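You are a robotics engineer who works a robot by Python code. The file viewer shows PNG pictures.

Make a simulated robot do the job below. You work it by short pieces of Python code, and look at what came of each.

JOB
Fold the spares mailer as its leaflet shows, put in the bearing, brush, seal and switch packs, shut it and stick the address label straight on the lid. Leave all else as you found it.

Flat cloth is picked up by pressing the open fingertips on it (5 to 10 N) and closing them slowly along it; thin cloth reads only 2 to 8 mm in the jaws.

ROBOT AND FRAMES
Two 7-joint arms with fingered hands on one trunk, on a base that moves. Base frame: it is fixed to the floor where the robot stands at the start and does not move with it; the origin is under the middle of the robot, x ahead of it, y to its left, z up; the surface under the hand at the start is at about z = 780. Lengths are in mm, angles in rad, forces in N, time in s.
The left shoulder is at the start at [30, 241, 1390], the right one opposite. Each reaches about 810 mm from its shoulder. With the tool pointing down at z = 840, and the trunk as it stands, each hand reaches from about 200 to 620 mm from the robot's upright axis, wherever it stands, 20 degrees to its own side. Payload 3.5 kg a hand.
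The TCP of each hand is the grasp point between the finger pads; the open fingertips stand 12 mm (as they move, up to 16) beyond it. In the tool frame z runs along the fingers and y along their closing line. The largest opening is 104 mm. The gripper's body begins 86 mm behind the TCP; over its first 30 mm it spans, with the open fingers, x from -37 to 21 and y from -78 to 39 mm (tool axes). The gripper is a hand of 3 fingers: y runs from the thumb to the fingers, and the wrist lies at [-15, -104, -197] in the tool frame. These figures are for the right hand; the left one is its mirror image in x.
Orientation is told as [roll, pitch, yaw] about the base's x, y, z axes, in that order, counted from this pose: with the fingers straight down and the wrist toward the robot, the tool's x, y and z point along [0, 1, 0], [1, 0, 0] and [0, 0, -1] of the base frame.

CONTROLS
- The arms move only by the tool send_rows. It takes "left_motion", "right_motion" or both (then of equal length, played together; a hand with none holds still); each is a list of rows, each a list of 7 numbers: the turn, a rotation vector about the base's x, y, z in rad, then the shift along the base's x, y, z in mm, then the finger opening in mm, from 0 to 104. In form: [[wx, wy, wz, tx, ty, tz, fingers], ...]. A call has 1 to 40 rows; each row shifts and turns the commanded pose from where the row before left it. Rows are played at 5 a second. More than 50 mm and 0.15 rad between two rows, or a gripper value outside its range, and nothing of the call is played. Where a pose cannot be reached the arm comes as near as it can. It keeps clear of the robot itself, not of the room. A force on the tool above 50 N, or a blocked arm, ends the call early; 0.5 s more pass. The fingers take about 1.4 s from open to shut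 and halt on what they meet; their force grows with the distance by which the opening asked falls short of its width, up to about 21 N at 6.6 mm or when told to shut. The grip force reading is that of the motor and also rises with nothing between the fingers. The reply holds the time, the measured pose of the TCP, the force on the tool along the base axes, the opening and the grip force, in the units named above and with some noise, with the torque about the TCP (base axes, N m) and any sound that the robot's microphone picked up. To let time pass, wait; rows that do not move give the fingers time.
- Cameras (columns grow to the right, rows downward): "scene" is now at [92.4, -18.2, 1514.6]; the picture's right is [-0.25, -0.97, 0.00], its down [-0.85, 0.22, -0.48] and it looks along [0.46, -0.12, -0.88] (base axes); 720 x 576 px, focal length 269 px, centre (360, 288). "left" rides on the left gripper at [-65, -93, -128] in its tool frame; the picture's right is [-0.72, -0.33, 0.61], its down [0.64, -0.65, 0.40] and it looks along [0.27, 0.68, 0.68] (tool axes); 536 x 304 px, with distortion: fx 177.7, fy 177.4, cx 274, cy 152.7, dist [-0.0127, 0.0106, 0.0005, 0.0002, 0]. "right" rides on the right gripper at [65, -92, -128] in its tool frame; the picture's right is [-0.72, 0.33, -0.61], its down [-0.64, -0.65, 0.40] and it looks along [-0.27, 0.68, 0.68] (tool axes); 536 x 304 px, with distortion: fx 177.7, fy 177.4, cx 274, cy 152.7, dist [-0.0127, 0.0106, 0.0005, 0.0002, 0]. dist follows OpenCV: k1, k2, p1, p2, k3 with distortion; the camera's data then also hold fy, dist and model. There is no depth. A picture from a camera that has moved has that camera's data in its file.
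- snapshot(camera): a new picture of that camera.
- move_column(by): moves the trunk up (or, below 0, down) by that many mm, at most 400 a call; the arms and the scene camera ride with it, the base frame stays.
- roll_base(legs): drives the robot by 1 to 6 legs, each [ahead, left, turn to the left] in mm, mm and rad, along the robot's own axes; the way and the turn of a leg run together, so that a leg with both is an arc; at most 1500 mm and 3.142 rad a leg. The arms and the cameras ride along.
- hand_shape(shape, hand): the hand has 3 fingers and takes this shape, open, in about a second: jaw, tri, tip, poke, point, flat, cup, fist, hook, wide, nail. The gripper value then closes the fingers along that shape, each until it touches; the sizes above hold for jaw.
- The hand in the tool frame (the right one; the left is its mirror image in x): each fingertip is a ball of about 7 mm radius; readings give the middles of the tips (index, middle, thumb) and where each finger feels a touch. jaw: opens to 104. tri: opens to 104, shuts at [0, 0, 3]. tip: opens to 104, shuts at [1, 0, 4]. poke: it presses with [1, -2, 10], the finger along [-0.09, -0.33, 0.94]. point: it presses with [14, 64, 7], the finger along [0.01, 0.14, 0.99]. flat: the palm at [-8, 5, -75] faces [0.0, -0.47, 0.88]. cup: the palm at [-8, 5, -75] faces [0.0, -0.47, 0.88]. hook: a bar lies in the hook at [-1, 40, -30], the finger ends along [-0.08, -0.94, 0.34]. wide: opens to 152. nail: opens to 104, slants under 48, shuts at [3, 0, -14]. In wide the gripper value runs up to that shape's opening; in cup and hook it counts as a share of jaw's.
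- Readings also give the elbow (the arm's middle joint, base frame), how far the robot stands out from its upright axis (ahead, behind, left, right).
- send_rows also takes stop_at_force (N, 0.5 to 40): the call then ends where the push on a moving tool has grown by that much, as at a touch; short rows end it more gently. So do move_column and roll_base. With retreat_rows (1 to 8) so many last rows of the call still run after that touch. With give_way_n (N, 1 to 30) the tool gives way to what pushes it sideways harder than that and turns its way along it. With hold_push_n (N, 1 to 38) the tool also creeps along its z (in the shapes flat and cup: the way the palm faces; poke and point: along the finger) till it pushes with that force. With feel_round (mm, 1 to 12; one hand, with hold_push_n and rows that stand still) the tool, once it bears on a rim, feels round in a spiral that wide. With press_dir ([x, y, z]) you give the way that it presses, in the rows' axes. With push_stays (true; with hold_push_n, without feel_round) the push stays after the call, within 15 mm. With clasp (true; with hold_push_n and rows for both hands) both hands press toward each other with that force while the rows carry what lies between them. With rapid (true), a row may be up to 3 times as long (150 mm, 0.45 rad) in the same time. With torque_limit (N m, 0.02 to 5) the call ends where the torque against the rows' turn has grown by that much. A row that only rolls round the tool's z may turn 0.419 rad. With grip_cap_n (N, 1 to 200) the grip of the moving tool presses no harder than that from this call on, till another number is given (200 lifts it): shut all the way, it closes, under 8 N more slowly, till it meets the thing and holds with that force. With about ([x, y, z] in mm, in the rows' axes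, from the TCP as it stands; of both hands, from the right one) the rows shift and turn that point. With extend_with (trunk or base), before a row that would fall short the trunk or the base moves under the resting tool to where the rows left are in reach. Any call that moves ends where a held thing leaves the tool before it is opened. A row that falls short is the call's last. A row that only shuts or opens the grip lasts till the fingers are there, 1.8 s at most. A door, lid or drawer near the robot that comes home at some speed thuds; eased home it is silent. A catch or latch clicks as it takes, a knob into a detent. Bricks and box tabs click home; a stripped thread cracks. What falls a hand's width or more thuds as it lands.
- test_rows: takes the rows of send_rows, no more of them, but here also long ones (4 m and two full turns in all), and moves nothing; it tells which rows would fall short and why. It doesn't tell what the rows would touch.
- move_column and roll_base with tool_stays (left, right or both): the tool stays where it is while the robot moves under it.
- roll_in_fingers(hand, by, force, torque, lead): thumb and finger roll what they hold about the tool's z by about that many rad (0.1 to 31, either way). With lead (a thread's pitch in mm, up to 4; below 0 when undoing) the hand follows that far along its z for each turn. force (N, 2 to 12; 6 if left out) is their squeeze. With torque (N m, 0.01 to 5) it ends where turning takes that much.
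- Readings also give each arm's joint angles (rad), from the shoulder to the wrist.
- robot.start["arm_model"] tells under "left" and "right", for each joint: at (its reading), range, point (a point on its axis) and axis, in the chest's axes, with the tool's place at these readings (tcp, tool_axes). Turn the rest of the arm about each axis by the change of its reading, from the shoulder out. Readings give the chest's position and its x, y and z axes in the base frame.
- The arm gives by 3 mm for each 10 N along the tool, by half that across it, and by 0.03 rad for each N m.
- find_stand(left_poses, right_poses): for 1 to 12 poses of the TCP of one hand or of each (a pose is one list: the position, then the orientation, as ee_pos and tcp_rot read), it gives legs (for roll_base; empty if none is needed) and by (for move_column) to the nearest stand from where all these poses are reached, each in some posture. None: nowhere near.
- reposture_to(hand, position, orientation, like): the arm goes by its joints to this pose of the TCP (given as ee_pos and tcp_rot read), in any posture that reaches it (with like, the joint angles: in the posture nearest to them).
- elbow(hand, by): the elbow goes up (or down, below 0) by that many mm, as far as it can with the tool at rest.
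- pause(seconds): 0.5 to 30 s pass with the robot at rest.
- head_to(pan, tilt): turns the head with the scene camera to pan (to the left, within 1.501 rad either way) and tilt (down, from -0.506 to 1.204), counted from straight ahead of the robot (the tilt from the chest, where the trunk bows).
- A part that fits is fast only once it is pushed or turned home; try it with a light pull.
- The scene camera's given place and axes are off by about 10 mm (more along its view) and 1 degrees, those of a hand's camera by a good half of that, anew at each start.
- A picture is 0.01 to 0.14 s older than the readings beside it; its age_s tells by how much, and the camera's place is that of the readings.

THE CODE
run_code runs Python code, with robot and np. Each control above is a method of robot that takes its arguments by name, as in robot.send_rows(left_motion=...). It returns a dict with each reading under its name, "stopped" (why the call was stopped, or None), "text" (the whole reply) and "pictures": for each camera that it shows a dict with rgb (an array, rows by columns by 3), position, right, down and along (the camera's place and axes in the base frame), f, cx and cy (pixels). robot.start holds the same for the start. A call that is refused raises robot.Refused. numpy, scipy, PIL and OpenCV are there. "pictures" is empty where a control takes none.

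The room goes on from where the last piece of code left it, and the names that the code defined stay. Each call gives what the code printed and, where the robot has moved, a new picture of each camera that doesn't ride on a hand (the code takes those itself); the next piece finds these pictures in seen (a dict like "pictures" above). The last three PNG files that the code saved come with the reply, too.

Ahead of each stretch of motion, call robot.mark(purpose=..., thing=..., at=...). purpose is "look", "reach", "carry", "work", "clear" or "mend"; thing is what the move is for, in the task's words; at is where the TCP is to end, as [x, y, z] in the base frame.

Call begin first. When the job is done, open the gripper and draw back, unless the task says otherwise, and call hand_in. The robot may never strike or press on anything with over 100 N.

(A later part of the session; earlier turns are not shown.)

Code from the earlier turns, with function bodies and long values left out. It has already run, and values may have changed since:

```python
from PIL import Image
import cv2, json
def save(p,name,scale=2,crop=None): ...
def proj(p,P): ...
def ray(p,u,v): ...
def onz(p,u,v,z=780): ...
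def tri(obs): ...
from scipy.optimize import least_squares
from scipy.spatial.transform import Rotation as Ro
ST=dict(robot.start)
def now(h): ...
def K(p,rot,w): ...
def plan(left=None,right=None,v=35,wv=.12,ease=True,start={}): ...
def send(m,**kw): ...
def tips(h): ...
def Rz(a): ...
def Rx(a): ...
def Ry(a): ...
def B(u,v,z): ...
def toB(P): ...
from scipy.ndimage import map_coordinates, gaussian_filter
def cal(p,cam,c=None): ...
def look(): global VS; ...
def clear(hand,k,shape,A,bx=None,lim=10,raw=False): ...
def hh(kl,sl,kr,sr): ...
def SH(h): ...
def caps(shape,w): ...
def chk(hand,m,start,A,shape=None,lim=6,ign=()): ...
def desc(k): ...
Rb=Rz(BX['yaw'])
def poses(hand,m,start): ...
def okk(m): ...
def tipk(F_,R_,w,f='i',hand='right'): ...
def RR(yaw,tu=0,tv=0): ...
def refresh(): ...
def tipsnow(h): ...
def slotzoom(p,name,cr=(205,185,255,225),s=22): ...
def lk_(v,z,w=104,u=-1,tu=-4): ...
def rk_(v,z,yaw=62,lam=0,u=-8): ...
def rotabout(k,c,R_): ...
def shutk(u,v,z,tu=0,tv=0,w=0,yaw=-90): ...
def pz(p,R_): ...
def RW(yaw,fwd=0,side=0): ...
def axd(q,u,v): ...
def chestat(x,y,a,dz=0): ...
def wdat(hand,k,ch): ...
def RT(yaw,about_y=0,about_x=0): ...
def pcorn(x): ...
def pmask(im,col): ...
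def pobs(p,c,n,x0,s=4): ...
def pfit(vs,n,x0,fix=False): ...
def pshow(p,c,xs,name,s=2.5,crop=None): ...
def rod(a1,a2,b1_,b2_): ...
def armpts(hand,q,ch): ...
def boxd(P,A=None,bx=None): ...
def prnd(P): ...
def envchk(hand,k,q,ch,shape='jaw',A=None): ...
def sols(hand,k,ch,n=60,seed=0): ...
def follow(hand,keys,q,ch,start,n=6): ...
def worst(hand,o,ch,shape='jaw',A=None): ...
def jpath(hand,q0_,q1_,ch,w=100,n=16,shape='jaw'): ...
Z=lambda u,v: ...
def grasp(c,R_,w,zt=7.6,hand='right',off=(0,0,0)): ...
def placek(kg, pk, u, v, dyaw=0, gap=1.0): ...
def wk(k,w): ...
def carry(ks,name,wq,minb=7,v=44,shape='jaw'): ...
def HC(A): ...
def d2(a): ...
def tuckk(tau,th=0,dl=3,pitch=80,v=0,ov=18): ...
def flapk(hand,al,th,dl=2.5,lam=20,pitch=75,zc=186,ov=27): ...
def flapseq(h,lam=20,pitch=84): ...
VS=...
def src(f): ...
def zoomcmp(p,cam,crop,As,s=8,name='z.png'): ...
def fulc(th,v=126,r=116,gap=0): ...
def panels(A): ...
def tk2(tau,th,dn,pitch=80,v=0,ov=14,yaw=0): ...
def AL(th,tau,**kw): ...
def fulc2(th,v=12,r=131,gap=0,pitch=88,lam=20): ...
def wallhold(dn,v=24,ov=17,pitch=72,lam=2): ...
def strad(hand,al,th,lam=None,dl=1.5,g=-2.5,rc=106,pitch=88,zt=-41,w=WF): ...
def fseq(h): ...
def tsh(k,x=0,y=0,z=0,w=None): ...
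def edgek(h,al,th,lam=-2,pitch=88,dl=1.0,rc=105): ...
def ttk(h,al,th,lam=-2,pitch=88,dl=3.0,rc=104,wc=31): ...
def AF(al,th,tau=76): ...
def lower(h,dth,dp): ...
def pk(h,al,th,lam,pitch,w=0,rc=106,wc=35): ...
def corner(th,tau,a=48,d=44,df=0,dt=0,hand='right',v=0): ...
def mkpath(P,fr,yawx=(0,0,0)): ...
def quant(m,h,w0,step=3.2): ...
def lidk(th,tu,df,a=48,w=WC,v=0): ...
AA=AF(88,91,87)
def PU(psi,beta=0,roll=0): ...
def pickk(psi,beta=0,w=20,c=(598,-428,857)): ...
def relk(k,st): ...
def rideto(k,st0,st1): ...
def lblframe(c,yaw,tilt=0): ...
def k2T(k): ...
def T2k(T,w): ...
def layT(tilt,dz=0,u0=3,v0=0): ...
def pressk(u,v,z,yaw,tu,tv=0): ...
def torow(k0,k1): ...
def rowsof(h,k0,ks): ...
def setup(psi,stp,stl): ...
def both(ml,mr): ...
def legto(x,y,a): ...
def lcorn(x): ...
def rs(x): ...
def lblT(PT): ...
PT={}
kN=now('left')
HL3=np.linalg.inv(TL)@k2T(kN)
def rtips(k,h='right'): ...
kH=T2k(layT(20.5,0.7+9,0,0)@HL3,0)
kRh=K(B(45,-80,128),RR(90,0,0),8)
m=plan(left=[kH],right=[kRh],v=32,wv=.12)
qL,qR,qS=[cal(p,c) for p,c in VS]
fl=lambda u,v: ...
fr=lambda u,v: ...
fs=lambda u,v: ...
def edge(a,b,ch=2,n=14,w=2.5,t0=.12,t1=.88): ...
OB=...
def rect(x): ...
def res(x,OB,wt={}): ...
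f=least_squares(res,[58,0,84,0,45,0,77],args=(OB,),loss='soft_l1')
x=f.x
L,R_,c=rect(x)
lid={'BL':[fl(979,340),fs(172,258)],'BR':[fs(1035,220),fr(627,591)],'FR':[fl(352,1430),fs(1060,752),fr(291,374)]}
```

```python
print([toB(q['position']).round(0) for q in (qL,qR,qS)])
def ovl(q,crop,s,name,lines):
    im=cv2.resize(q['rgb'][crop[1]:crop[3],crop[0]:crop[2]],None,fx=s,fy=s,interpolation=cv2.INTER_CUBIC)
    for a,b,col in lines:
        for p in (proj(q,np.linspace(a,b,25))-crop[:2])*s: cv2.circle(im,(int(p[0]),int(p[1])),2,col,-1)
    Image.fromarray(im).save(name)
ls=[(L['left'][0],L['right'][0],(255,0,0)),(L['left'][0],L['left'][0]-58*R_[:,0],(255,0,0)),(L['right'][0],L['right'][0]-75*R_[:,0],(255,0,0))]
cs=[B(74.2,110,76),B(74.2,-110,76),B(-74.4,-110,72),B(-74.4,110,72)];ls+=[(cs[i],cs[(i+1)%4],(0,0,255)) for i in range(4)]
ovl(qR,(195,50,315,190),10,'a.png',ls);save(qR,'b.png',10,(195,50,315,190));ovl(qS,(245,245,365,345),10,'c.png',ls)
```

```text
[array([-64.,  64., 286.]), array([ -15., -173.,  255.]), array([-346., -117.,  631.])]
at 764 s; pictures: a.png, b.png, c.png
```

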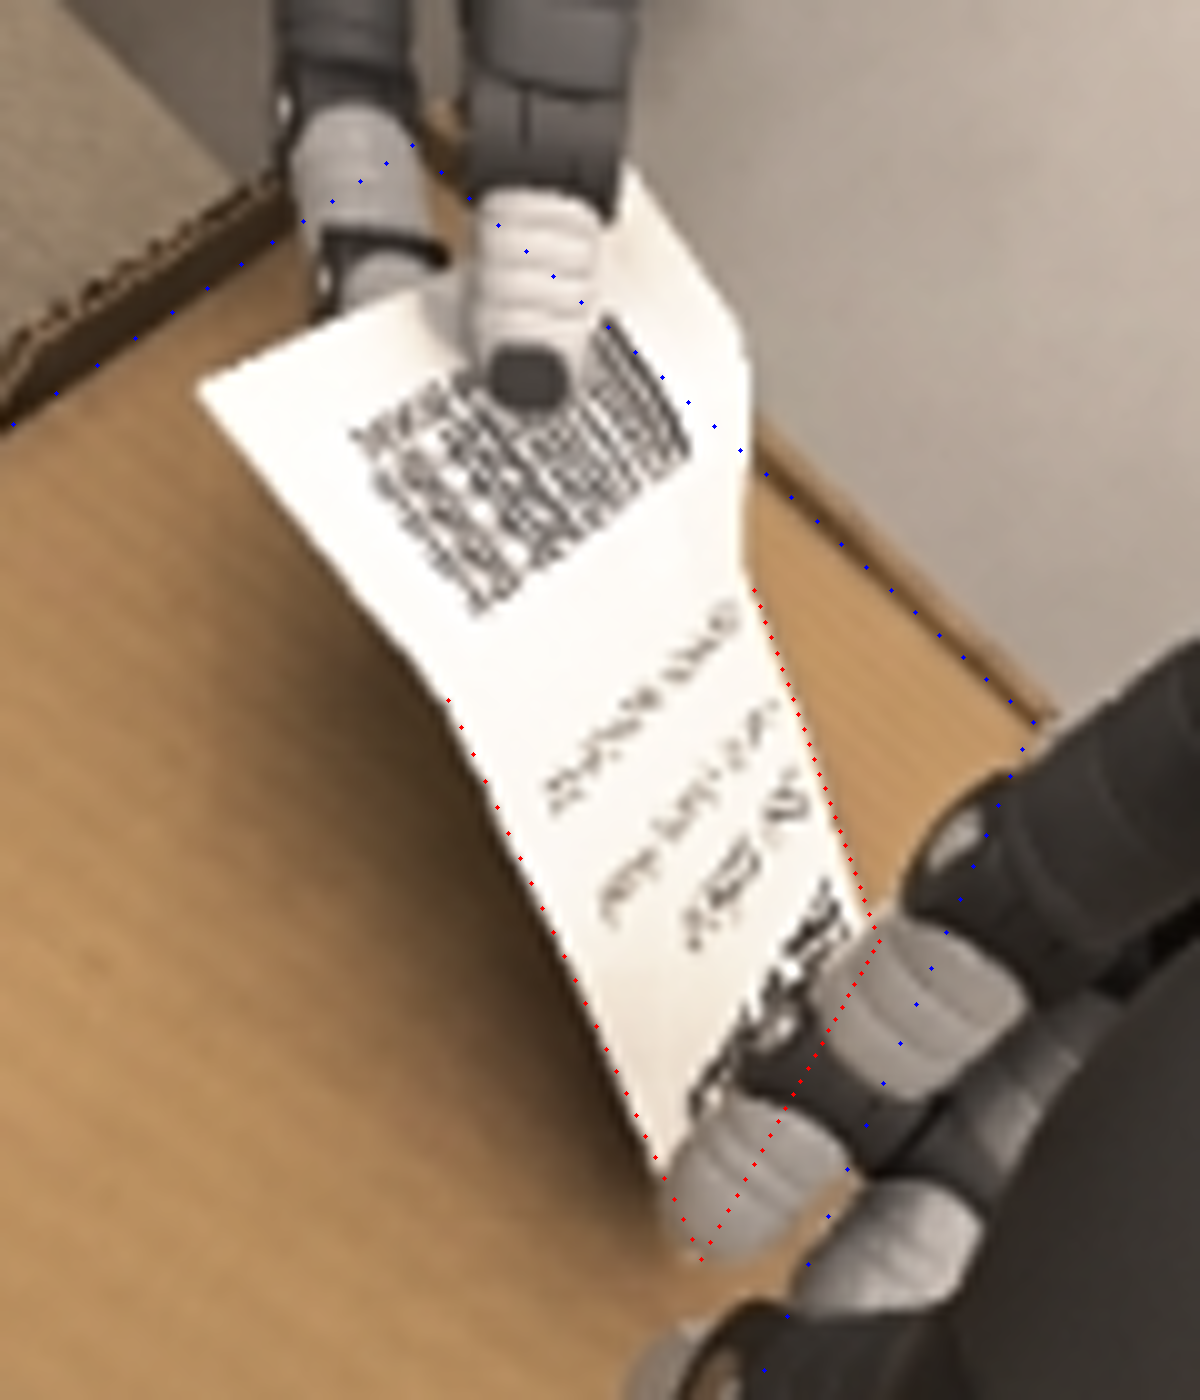

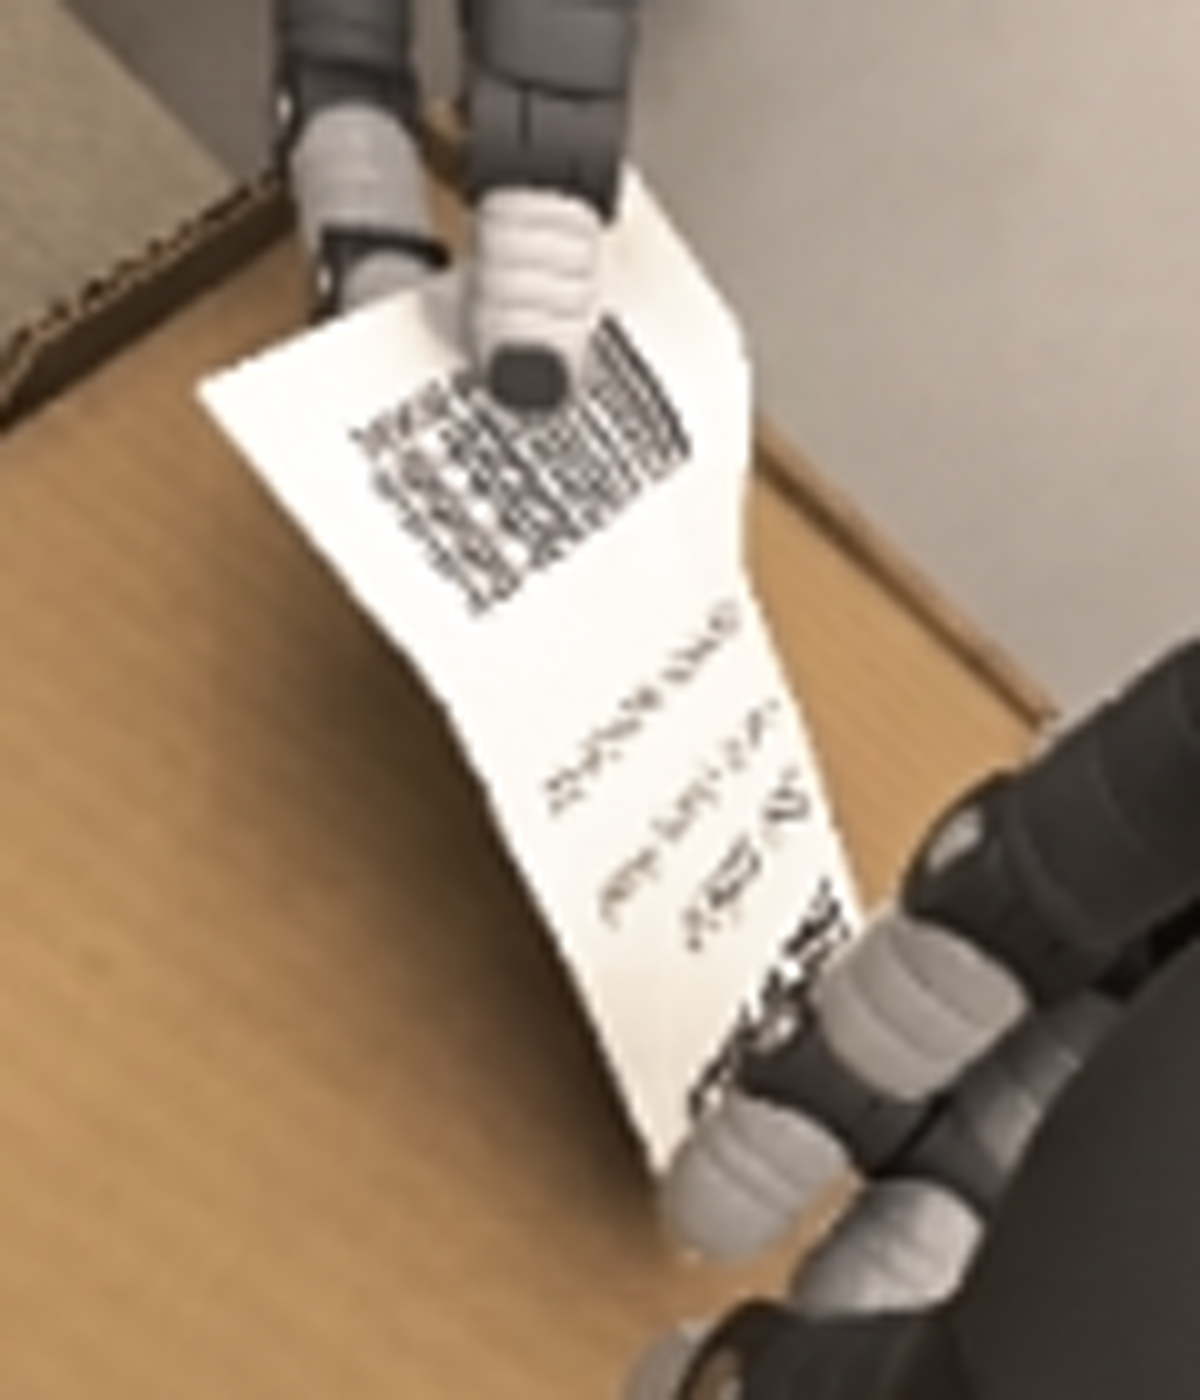

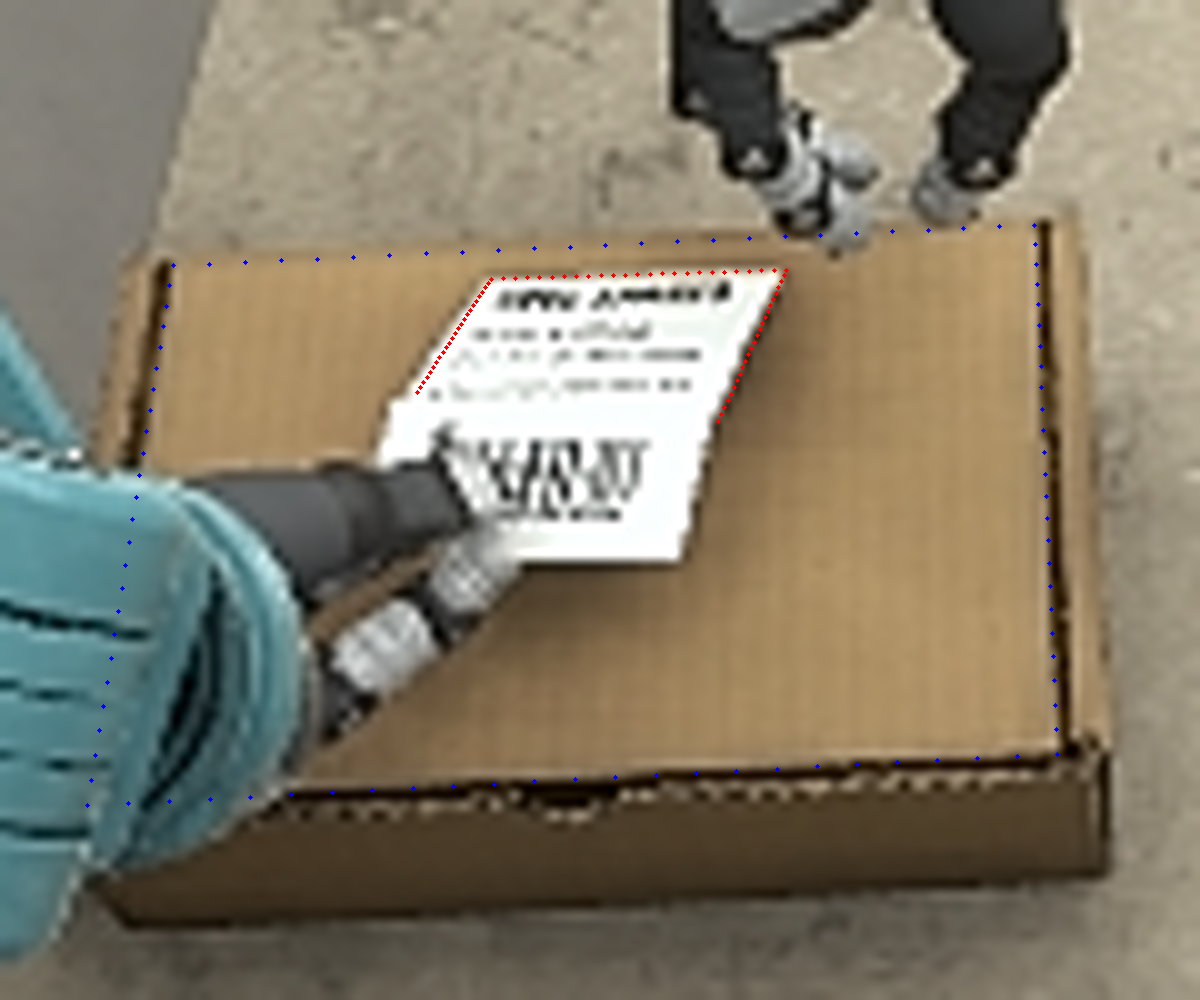

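```python
kM=now('left');print(kM[0]-kH[0],np.degrees(Ro.from_matrix(kM[1]@kH[1].T).as_rotvec()))
D=k2T(kM)@np.linalg.inv(k2T(kN))
pin0=kN[0]+kN[1]@[1,-1,3];pin1=kM[0]+kM[1]@[1,-1,3]
for n,o in {'BL':fl(942,726),'BR':fl(942,1083),'FR':fl(475,1207)}.items():
    Xp=(D@np.r_[PT[n],1])[:3];r0=np.linalg.norm(PT[n]-pin0);d=ray(*o);oc=o[0]['position']-pin1;b=d@oc;t=-b+np.sqrt(max(0,b*b-oc@oc+r0*r0))
    print(n,'predicted',toB(Xp).round(1),'by distance',toB(o[0]['position']+t*d).round(1),'r',round(r0,1))
# the side edges in the right camera, cut with the left camera's corner rays
for n,o,e in (('BL',fl(942,726),OB['left'][2]),('BR',fl(942,1083),OB['right'][2])):
    Dn=np.array([ray(e[0],*p) for p in e[1]]);nn=np.linalg.svd(Dn)[2][2];d=ray(*o);t=nn@(e[0]['position']-o[0]['position'])/(nn@d);print(n,'by right cam',toB(o[0]['position']+t*d).round(1))
# same cut for the lid's own side edges, as a check of the cameras
for n,o,a,b in (('lid left',fl(800,346),fr(680,243),fr(745,305)),('lid right',fl(700,1369),fr(330,399),fr(600,574))):
    nn=np.cross(ray(*a),ray(*b));d=ray(*o);t=nn@(a[0]['position']-o[0]['position'])/(nn@d);print(n,toB(o[0]['position']+t*d).round(1))
print('thumb tip in right cam',(proj(qR,tips('left'))-[195,50])*10)
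```

```text
[-0.13 -0.64  0.97] [ 0.12 -0.09  0.03]
BL predicted [57.1 37.7 86.7] by distance [58.4 27.9 85.5] r 98.9
BR predicted [ 60.  -38.8  85.4] by distance [ 54.6 -48.3  87.7] r 113.8
FR predicted [-46.6 -34.3 125.1] by distance [-50.  -32.9 127.9] r 52.3
BL by right cam [61.6 26.9 80.3]
BR by right cam [ 54.1 -47.8  88.5]
lid left [ 34.6 108.   76.7]
lid right [   1.7 -112.2   74.8]
thumb tip in right cam [[546.31 378.82]
 [411.31 358.36]
 [515.76 347.51]]
at 764 s; pictures: none, as the robot has not moved
```

```python
print('tips before',((np.array([[-38.87,28.59,165.28],[-49.05,15.75,159.57],[-42.61,19.21,170.46]])-[-44.63,23.4,167.6])@Rz(-0.018).T@kN[1]).round(1).tolist(),'now',ST['left_fingertips'])
def farT(u,v,z,yaw,pit,roll):
    T=np.eye(4);T[:3,:3]=Rb@Rz(np.radians(yaw))@Ry(np.radians(pit))@Rx(np.radians(roll));T[:3,3]=B(u,v,z);return T
Tf=farT(57.4,-10.3,85.3,-7.8,26.8,-5.3)
HF=np.linalg.inv(Tf)@k2T(kM)
for pit in (23,25,27):
    k=T2k(farT(58.5,0,76,0,pit,0)@HF,0);print(pit,toB(k[0]).round(1),clear('left',k,'jaw',AA,lim=15),np.degrees(Ro.from_matrix(k[1]@kM[1].T).as_rotvec()).round(1))
```

```text
tips before [[-5.8, 4.9, 2.8], [11.2, 1.6, 3.8], [-0.1, -4.9, 2.4]] now [[-6.3, 4.3, 4.4], [11.4, 0.5, 3.3], [-0.1, -4.9, 2.4]]
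23 [-38.6  17.3 106.6] {'fw': (0.5, [13, 42, -30]), 'lid': (3.5, [13, 42, -30]), 'tk': (3.5, [13, 42, -30])} [ 4.5 -4.2  5.6]
25 [-37.5  17.3 110. ] {'fw': (5.1, [13, 42, -30]), 'lid': (7.9, [13, 42, -30]), 'tk': (7.9, [13, 42, -30])} [ 4.6 -2.2  5.5]
27 [-36.2  17.3 113.3] {'fw': (9.7, [13, 42, -30]), 'lid': (12.4, [13, 42, -30]), 'tk': (12.4, [13, 42, -30])} [ 4.7 -0.2  5.4]
at 764 s; pictures: none, as the robot has not moved
```

```python
k2=T2k(farT(58.3,0,82.5,0,25.8,0)@HF,0)
m=plan(left=[k2],v=6,wv=.04)
robot.mark(purpose="carry",thing="address label",at=[float(x) for x in k2[0]])
if okk(m): send(m)
look()
save(VS[0][0],'a.png',6,(185,40,395,300));save(VS[1][0],'b.png',10,(195,50,315,190));save(VS[2][0],'c.png',10,(245,245,365,345))
print(ST['left_fingertips'])
```

```text
5 rows: every row is in reach
t 765.5 stopped: None
  left [399.5, 163.0, 898.2] [-0.638, 0.827, 1.84] F [-0.5, 0.1, 0.2] T [0.02, -0.03, -0.01] w 0.0 g 12.3
  right [481.2, 66.8, 909.6] [0.004, 0.001, 1.548] F [0.5, 0.6, -0.1] T [0.01, 0.05, -0.01] w 8.0 g 0.1
  > left_touch: [[-5.5, -1.1, 3.8], [7.8, -2.3, 1.2], [-0.6, -1.9, 3.1]]
  > left joints allow a turn about the tool's z of: [1.571, -4.189]
[[-6.3, 4.3, 4.4], [11.0, 2.4, 2.4], [0.7, -5.0, 1.6]]
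at 766 s; pictures: scene, a.png, b.png, c.png
```

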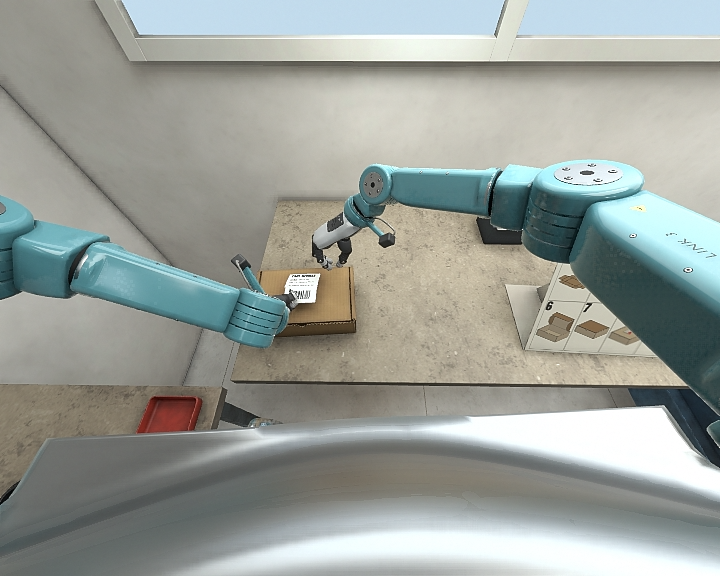

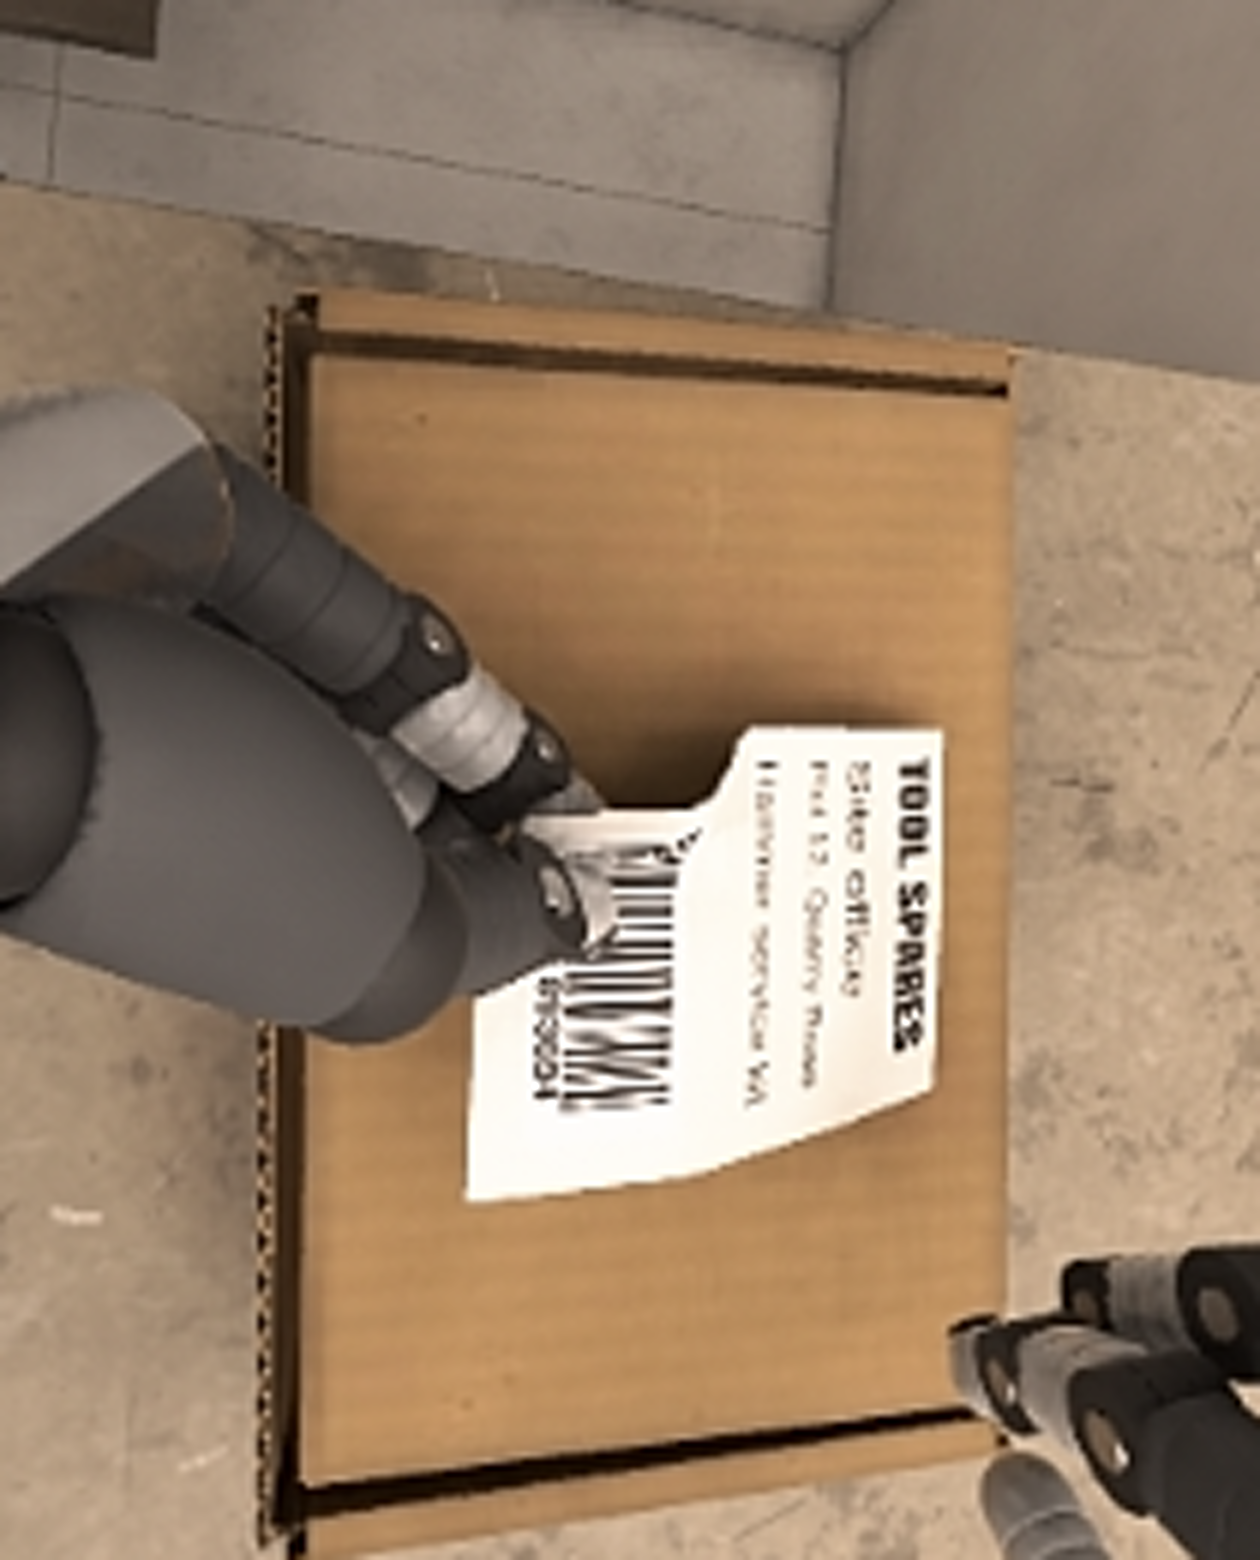

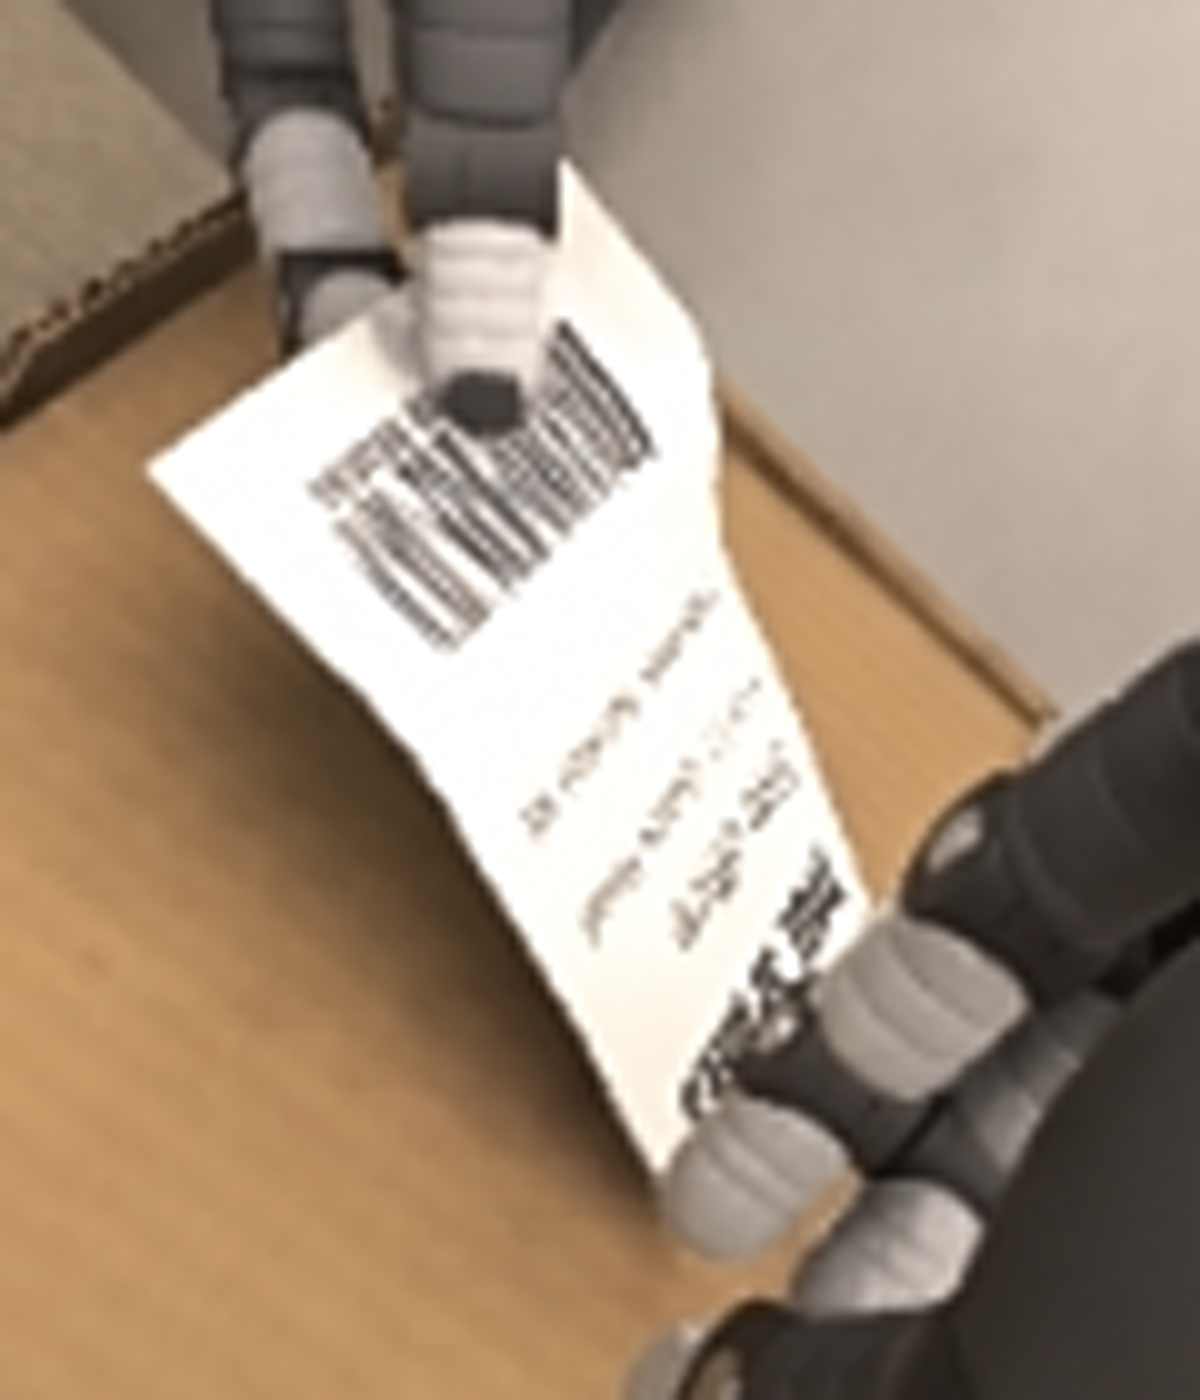

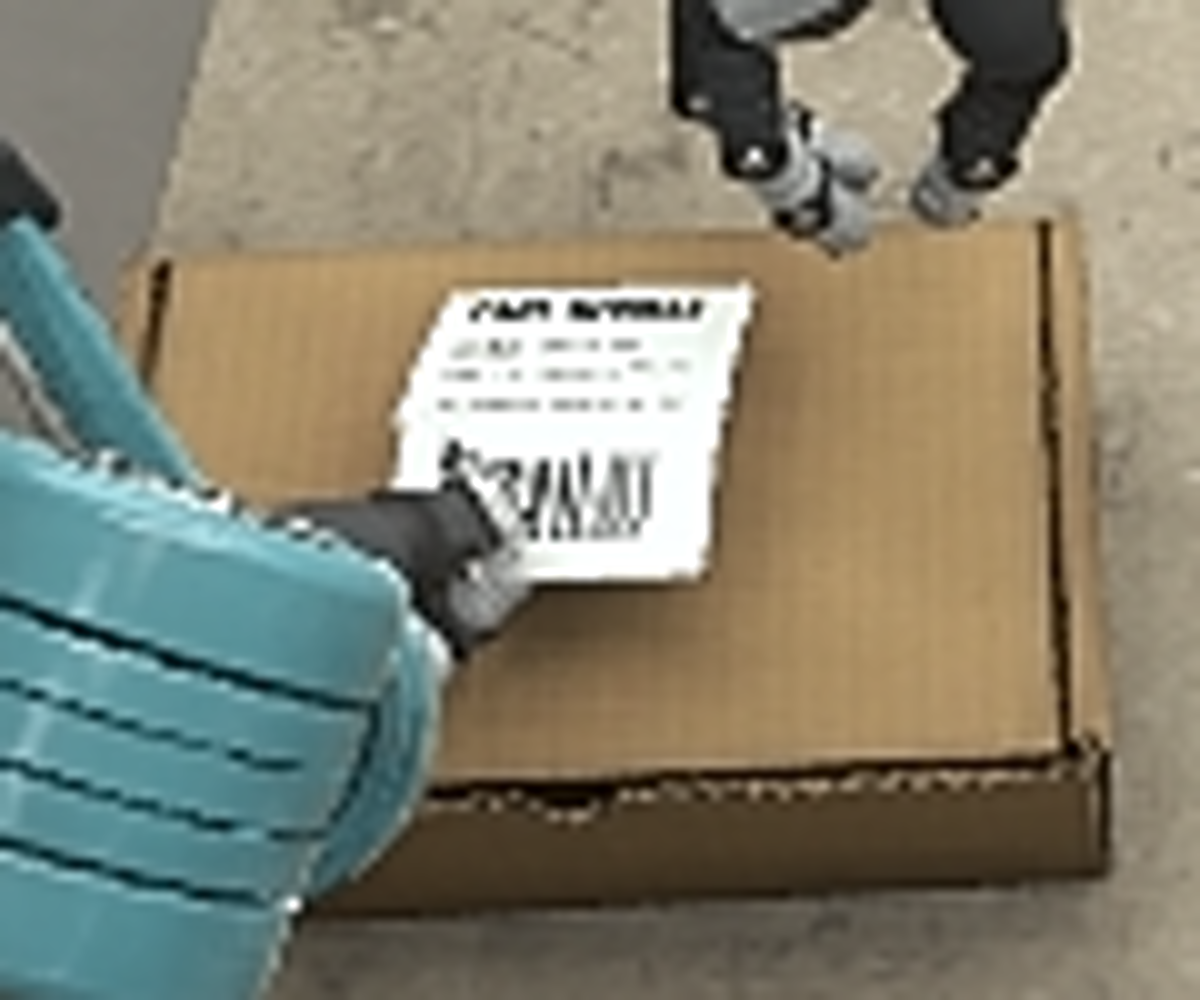

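```python
qL,qR,qS=[cal(p,c) for p,c in VS]
fl=lambda u,v:(qL,185+u/6,40+v/6);fr=lambda u,v:(qR,195+u/10,50+v/10);fs=lambda u,v:(qS,245+u/10,245+v/10)
OB={'far':[edge(fl(944,730),fl(933,1088)),edge(fs(452,292),fs(755,284))],
    'left':[edge(fl(752,727),fl(944,730)),edge(fs(452,292),fs(393,415)),edge(fr(725,550),fr(870,905))],
    'right':[edge(fl(933,1088),fl(705,1172)),edge(fs(755,284),fs(725,430)),edge(fr(660,1180),fr(420,770))]}
f=least_squares(res,[58,0,84,0,45,0,77],args=(OB,),loss='soft_l1')
x=f.x;print(x[:3].round(1),np.degrees(x[3:6]/100).round(2),x[6].round(1),np.abs(f.fun).mean().round(2),f.fun.reshape(-1,14).mean(1).round(2))
L,R_,c=rect(x);print(toB(L['left'][0]).round(1),toB(L['right'][0]).round(1))
kM=now('left');pin1=kM[0]+kM[1]@[1,-1,3]
for n,o in {'BL':fl(944,730),'BR':fl(933,1088),'FR':fl(467,1200)}.items():
    r0=np.linalg.norm(PT[n]-pin0);d=ray(*o);oc=o[0]['position']-pin1;b=d@oc;t=-b+np.sqrt(max(0,b*b-oc@oc+r0*r0))
    print(n,'by distance',toB(o[0]['position']+t*d).round(1),'r',round(r0,1))
print('FR',toB(tri([fl(467,1200),fs(703,578),fr(147,466)])[0]).round(1))
print('lid FL',toB(onz(*fl(313,355),781+72)).round(1),'FR',toB(onz(*fl(303,1485),781+72)).round(1),'BL',toB(onz(*fl(1008,400),781+76)).round(1),'Rside',toB(onz(*fl(965,1408),781+75.5)).round(1))
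for nm,e in (('left cam',edge(fl(1016,400),fl(1008,1300),w=3)),('scene',edge(fs(172,258),fs(750,232)))):
    P=np.array([toB(onz(e[0],*p,781+76)) for p in e[1]]);print(nm,'back edge',np.polyfit(P[:,1],P[:,0],1).round(4).tolist())
for e in OB['far']:
    P=np.array([toB(onz(e[0],*p,781+x[2])) for p in e[1]]);print('far edge',np.polyfit(P[:,1],P[:,0],1).round(4).tolist())
```

```text
[57.1 -1.5 80. ] [-2.01 26.34 -0.98] 76.4 0.53 [ 0.22  0.64 -0.18  0.65 -0.14 -0.1   0.55 -0.22]
[58.2 36.6 79.4] [ 56.1 -39.7  80.6]
BL by distance [54.4 36.9 85. ] r 98.9
BR by distance [ 57.  -40.3  78.4] r 113.8
FR by distance [-48.9 -37.9 113.5] r 52.3
FR [-49.5 -35.3 117.8]
lid FL [-74.8 109.3  72. ] FR [ -74.3 -111.3   72. ] BL [ 75.2 109.3  76. ] Rside [  67.5 -112.3   75.5]
left cam back edge [0.0057, 77.42]
scene back edge [0.0069, 78.9929]
far edge [0.0111, 56.8616]
far edge [-0.0475, 55.4866]
at 766 s; pictures: none, as the robot has not moved
```

```python
Tf=farT(57.0,-1.5,80.3,-1.9,26.3,-0.3)
HF=np.linalg.inv(Tf)@k2T(kM)
k3a=T2k(farT(58,-1,78.5,-0.3,26.3,0)@HF,0);k3=T2k(farT(58,-1,74.5,-0.3,26.3,0)@HF,0)
print(clear('left',k3,'jaw',AA,lim=15))
kR1=K(B(45,-1,106),RR(90,0,0),8)
mr=plan(right=[K(B(45,-30,116),RR(90,0,0),8),kR1],v=20)
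ml=plan(left=[k3a,k3],v=2,wv=.015)
m=both(ml,mr);print(len(ml['left_motion']),len(mr['right_motion']),hh(k3,'jaw',kR1,'jaw'))
robot.mark(purpose="carry",thing="address label",at=[float(x) for x in k3[0]])
if okk(m): send(m)
look()
save(VS[0][0],'a.png',6,(185,40,395,300));save(VS[1][0],'b.png',2.5);save(VS[2][0],'c.png',10,(245,245,365,345))
```

```text
{'fw': (6.8, [13, 42, -30]), 'lid': (10.3, [13, 42, -30]), 'tk': (10.3, [13, 42, -30])}
5 6 56.1
6 rows: every row is in reach
t 767.2 stopped: None
  left [401.8, 161.4, 892.6] [-0.639, 0.824, 1.859] F [0.1, 0.7, -0.4] T [0.02, -0.01, 0.01] w 0.0 g 12.5
  right [480.6, 145.6, 884.8] [-0.002, -0.001, 1.548] F [0.4, -0.7, 0.2] T [0.01, 0.0, 0.01] w 8.0 g 0.2
  > left_touch: [[-4.0, -0.3, 4.1], [8.4, -2.5, 1.1], [0.9, -0.7, 3.7]]
  > left joints allow a turn about the tool's z of: [1.571, -4.189]
  > right joints allow a turn about the tool's z of: [0.175, 0.0]
at 767 s; pictures: scene, a.png, b.png, c.png
```

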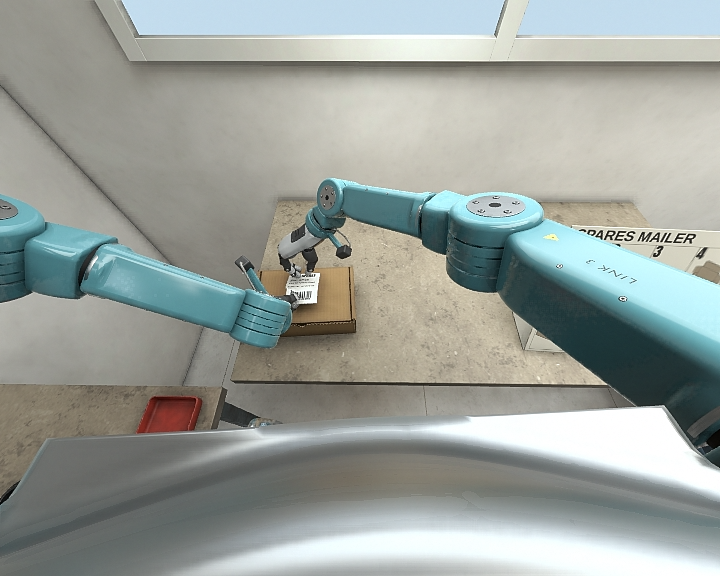

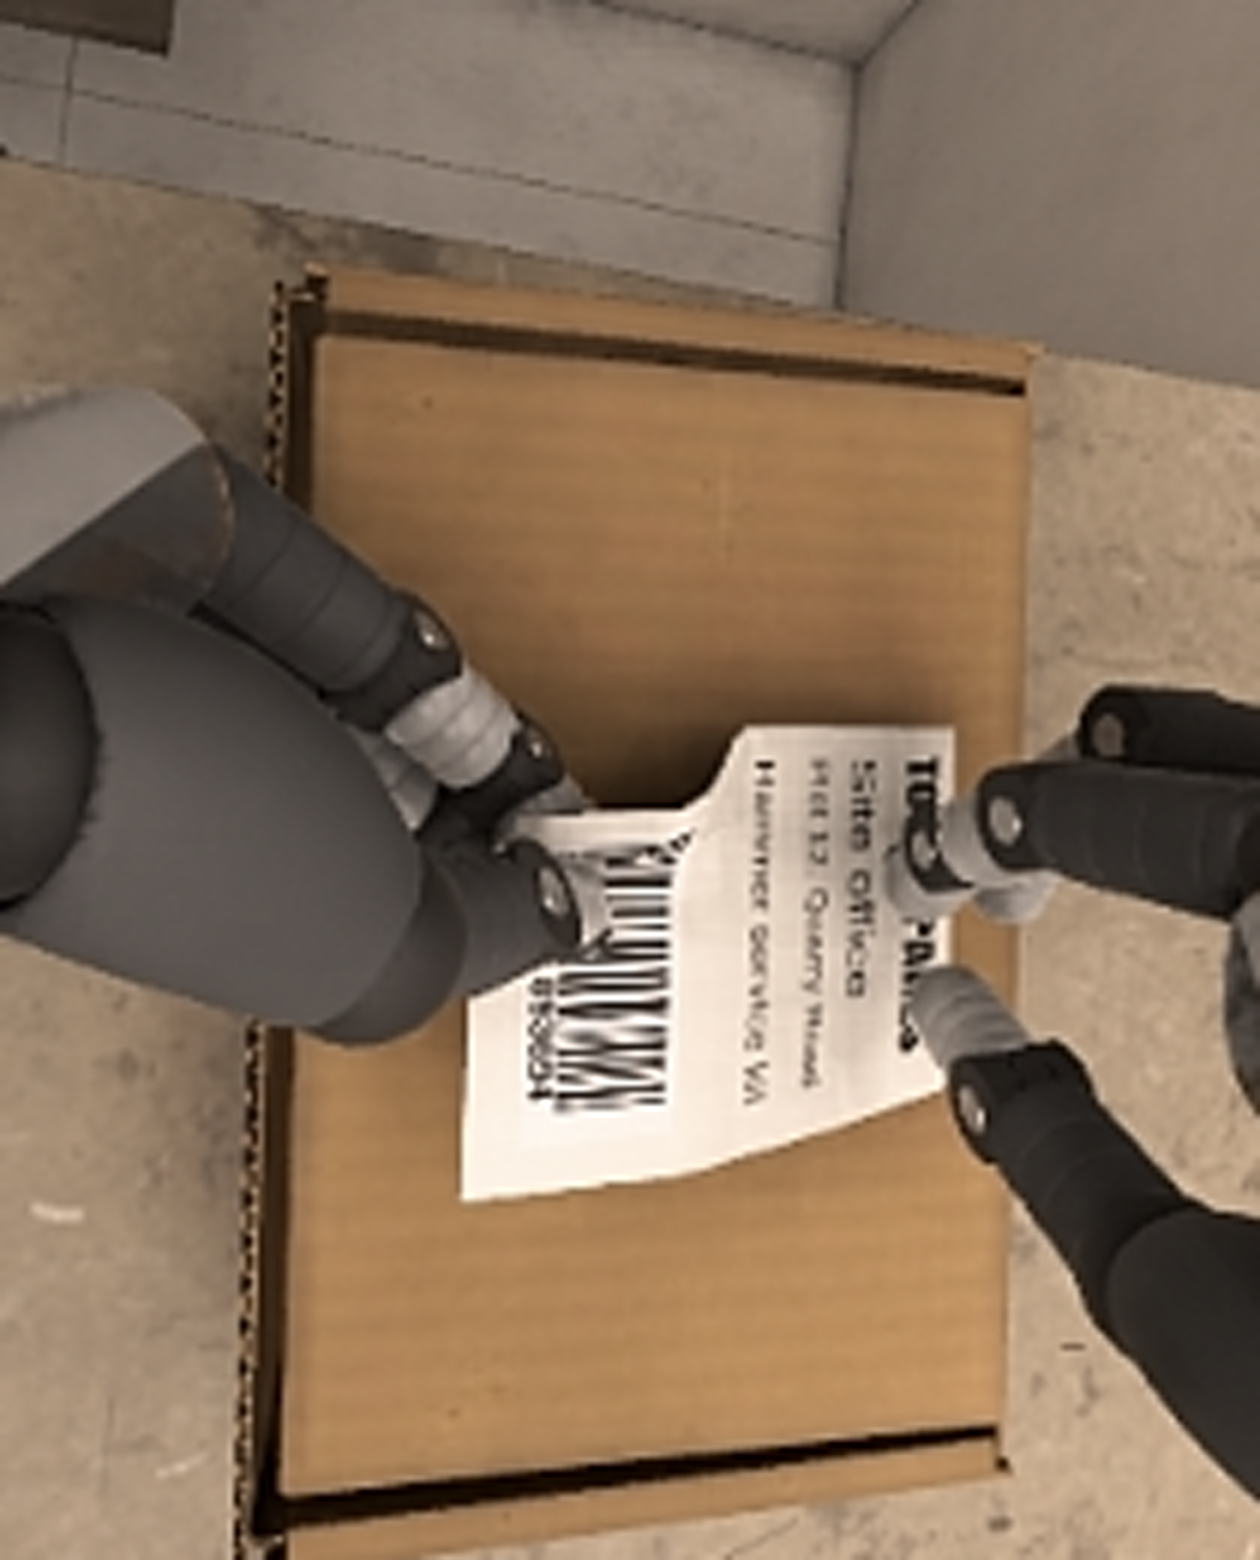

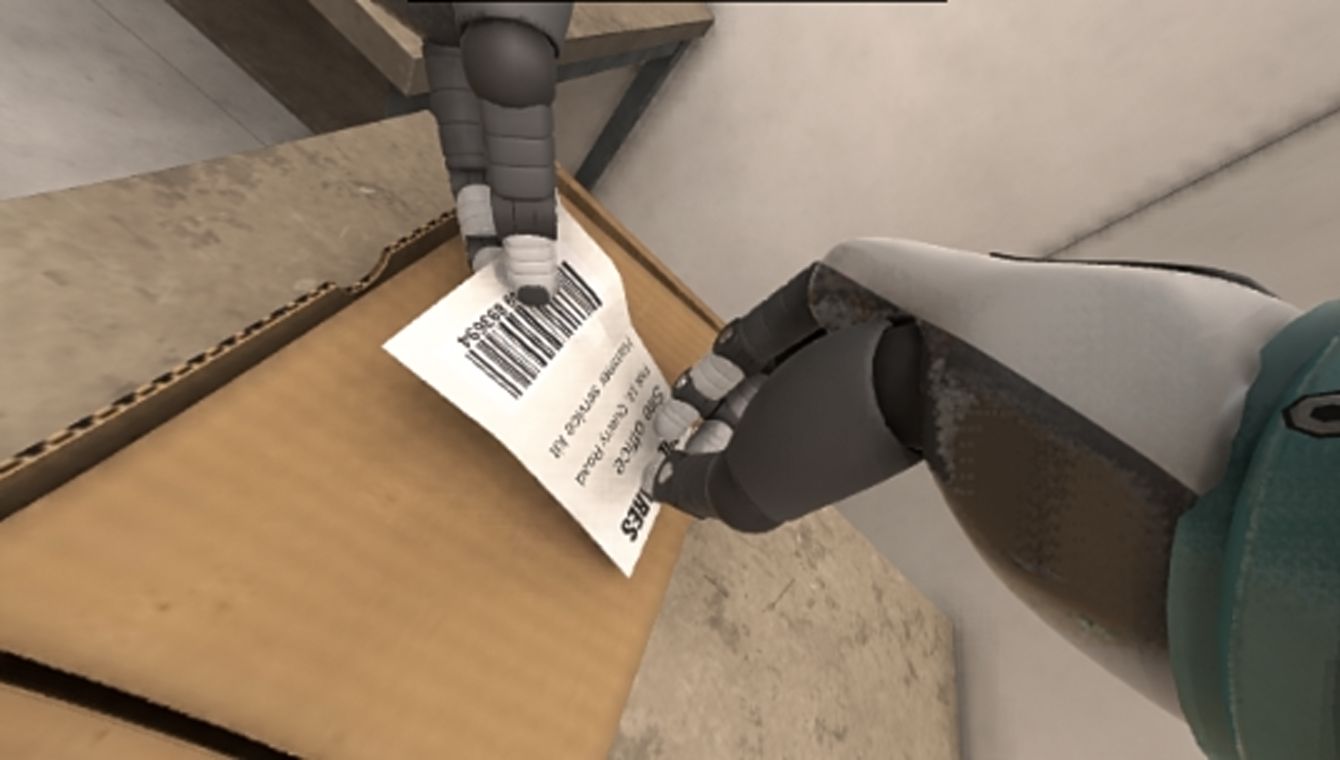

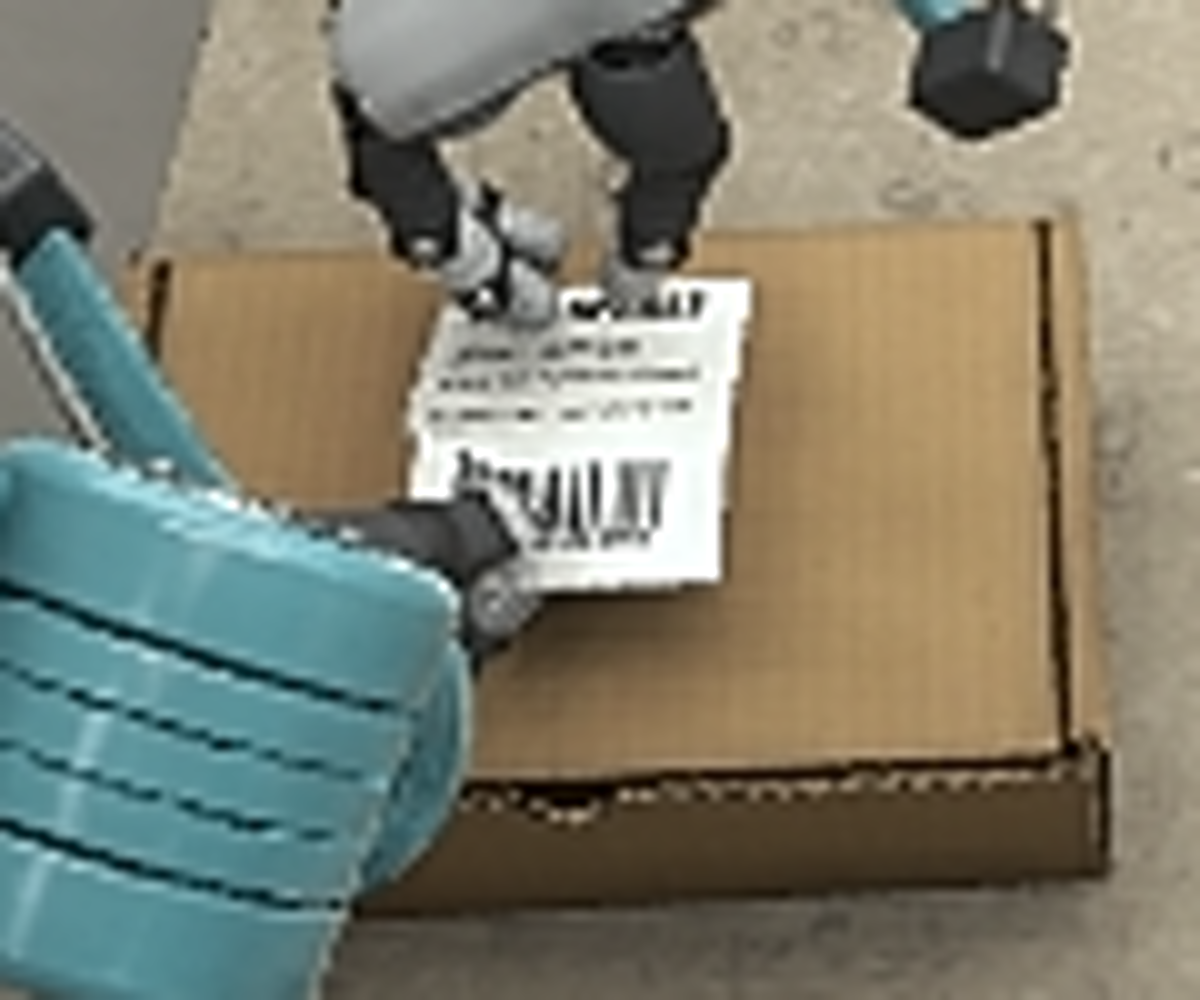

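```python
qL,qR,qS=[cal(p,c) for p,c in VS]
fl=lambda u,v:(qL,185+u/6,40+v/6);fr=lambda u,v:(qR,u/2.5,v/2.5);fs=lambda u,v:(qS,245+u/10,245+v/10)
OB={'far':[edge(fl(953,728),fl(952,790),w=1.5),edge(fr(629,577),fr(661,507)),edge(fs(680,281),fs(752,278))],
    'left':[edge(fl(748,726),fl(953,728)),edge(fs(447,292),fs(408,410)),edge(fr(632,325),fr(668,380))],
    'right':[edge(fl(940,1091),fl(705,1170)),edge(fs(752,278),fs(730,430)),edge(fr(629,577),fr(500,440))]}
f=least_squares(res,[58,0,84,0,45,0,77],args=(OB,),loss='soft_l1')
x=f.x;print(x[:3].round(1),np.degrees(x[3:6]/100).round(2),x[6].round(1),np.abs(f.fun).mean().round(2),f.fun.reshape(-1,14).mean(1).round(2))
L,R_,c=rect(x);print(toB(L['left'][0]).round(1),toB(L['right'][0]).round(1))
print('on lid: BL',toB(onz(*fl(953,728),781+76.5)).round(1),'BR',toB(onz(*fl(943,1090),781+76.5)).round(1),toB(onz(*fr(629,577),781+76.5)).round(1),toB(onz(*fs(752,278),781+76.5)).round(1))
print('FR',toB(tri([fl(462,1199),fs(720,581),fr(384,347)])[0]).round(1))
print('lid FL',toB(onz(*fl(318,338),781+72)).round(1),'FR',toB(onz(*fl(281,1493),781+72)).round(1),'BL',toB(onz(*fl(1026,397),781+76)).round(1),'BR',toB(onz(*fl(997,1424),781+76)).round(1))
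print(toB(tips('right')).round(1),ST['right_joints'] if 'right_joints' in ST else [k for k in ST if 'right' in k])
```

```text
[58.4 -0.9 80.4] [-0.37 22.19 -0.16] 76.1 0.27 [-0.1   0.15 -0.36 -0.06  0.49 -0.22 -0.08  0.4  -0.13]
[58.6 37.2 80.3] [ 58.2 -38.9  80.5]
on lid: BL [60.7 37.2 76.5] BR [ 60.8 -39.6  76.5] [ 59.5 -38.1  76.5] [ 61.3 -37.9  76.5]
FR [-47.1 -38.  112.4]
lid FL [-73.9 108.5  72. ] FR [ -73.4 -111.2   72. ] BL [ 76.6 109.5  76. ] BR [  76.3 -112.    76. ]
[[ 37.   11.3  99.4]
 [ 54.4  11.4  99.9]
 [ 43.6 -12.1 100.6]] ['right_ee_pos', 'right_tcp_rot', 'right_wrist_force', 'right_torque', 'right_width', 'right_grip_force', 'right_shape', 'right_fingertips', 'right_joint angles', 'right_elbow', "right joints allow a turn about the tool's z of", 'right_mean force', 'right_touch', 'right hand out of reach, approached as far as the arm can', 'stopped in row 11 (right hand)', 'right_still pressing with', 'stopped in row 8 (right hand)', 'stopped in row 6 (right hand)']
at 767 s; pictures: none, as the robot has not moved
```

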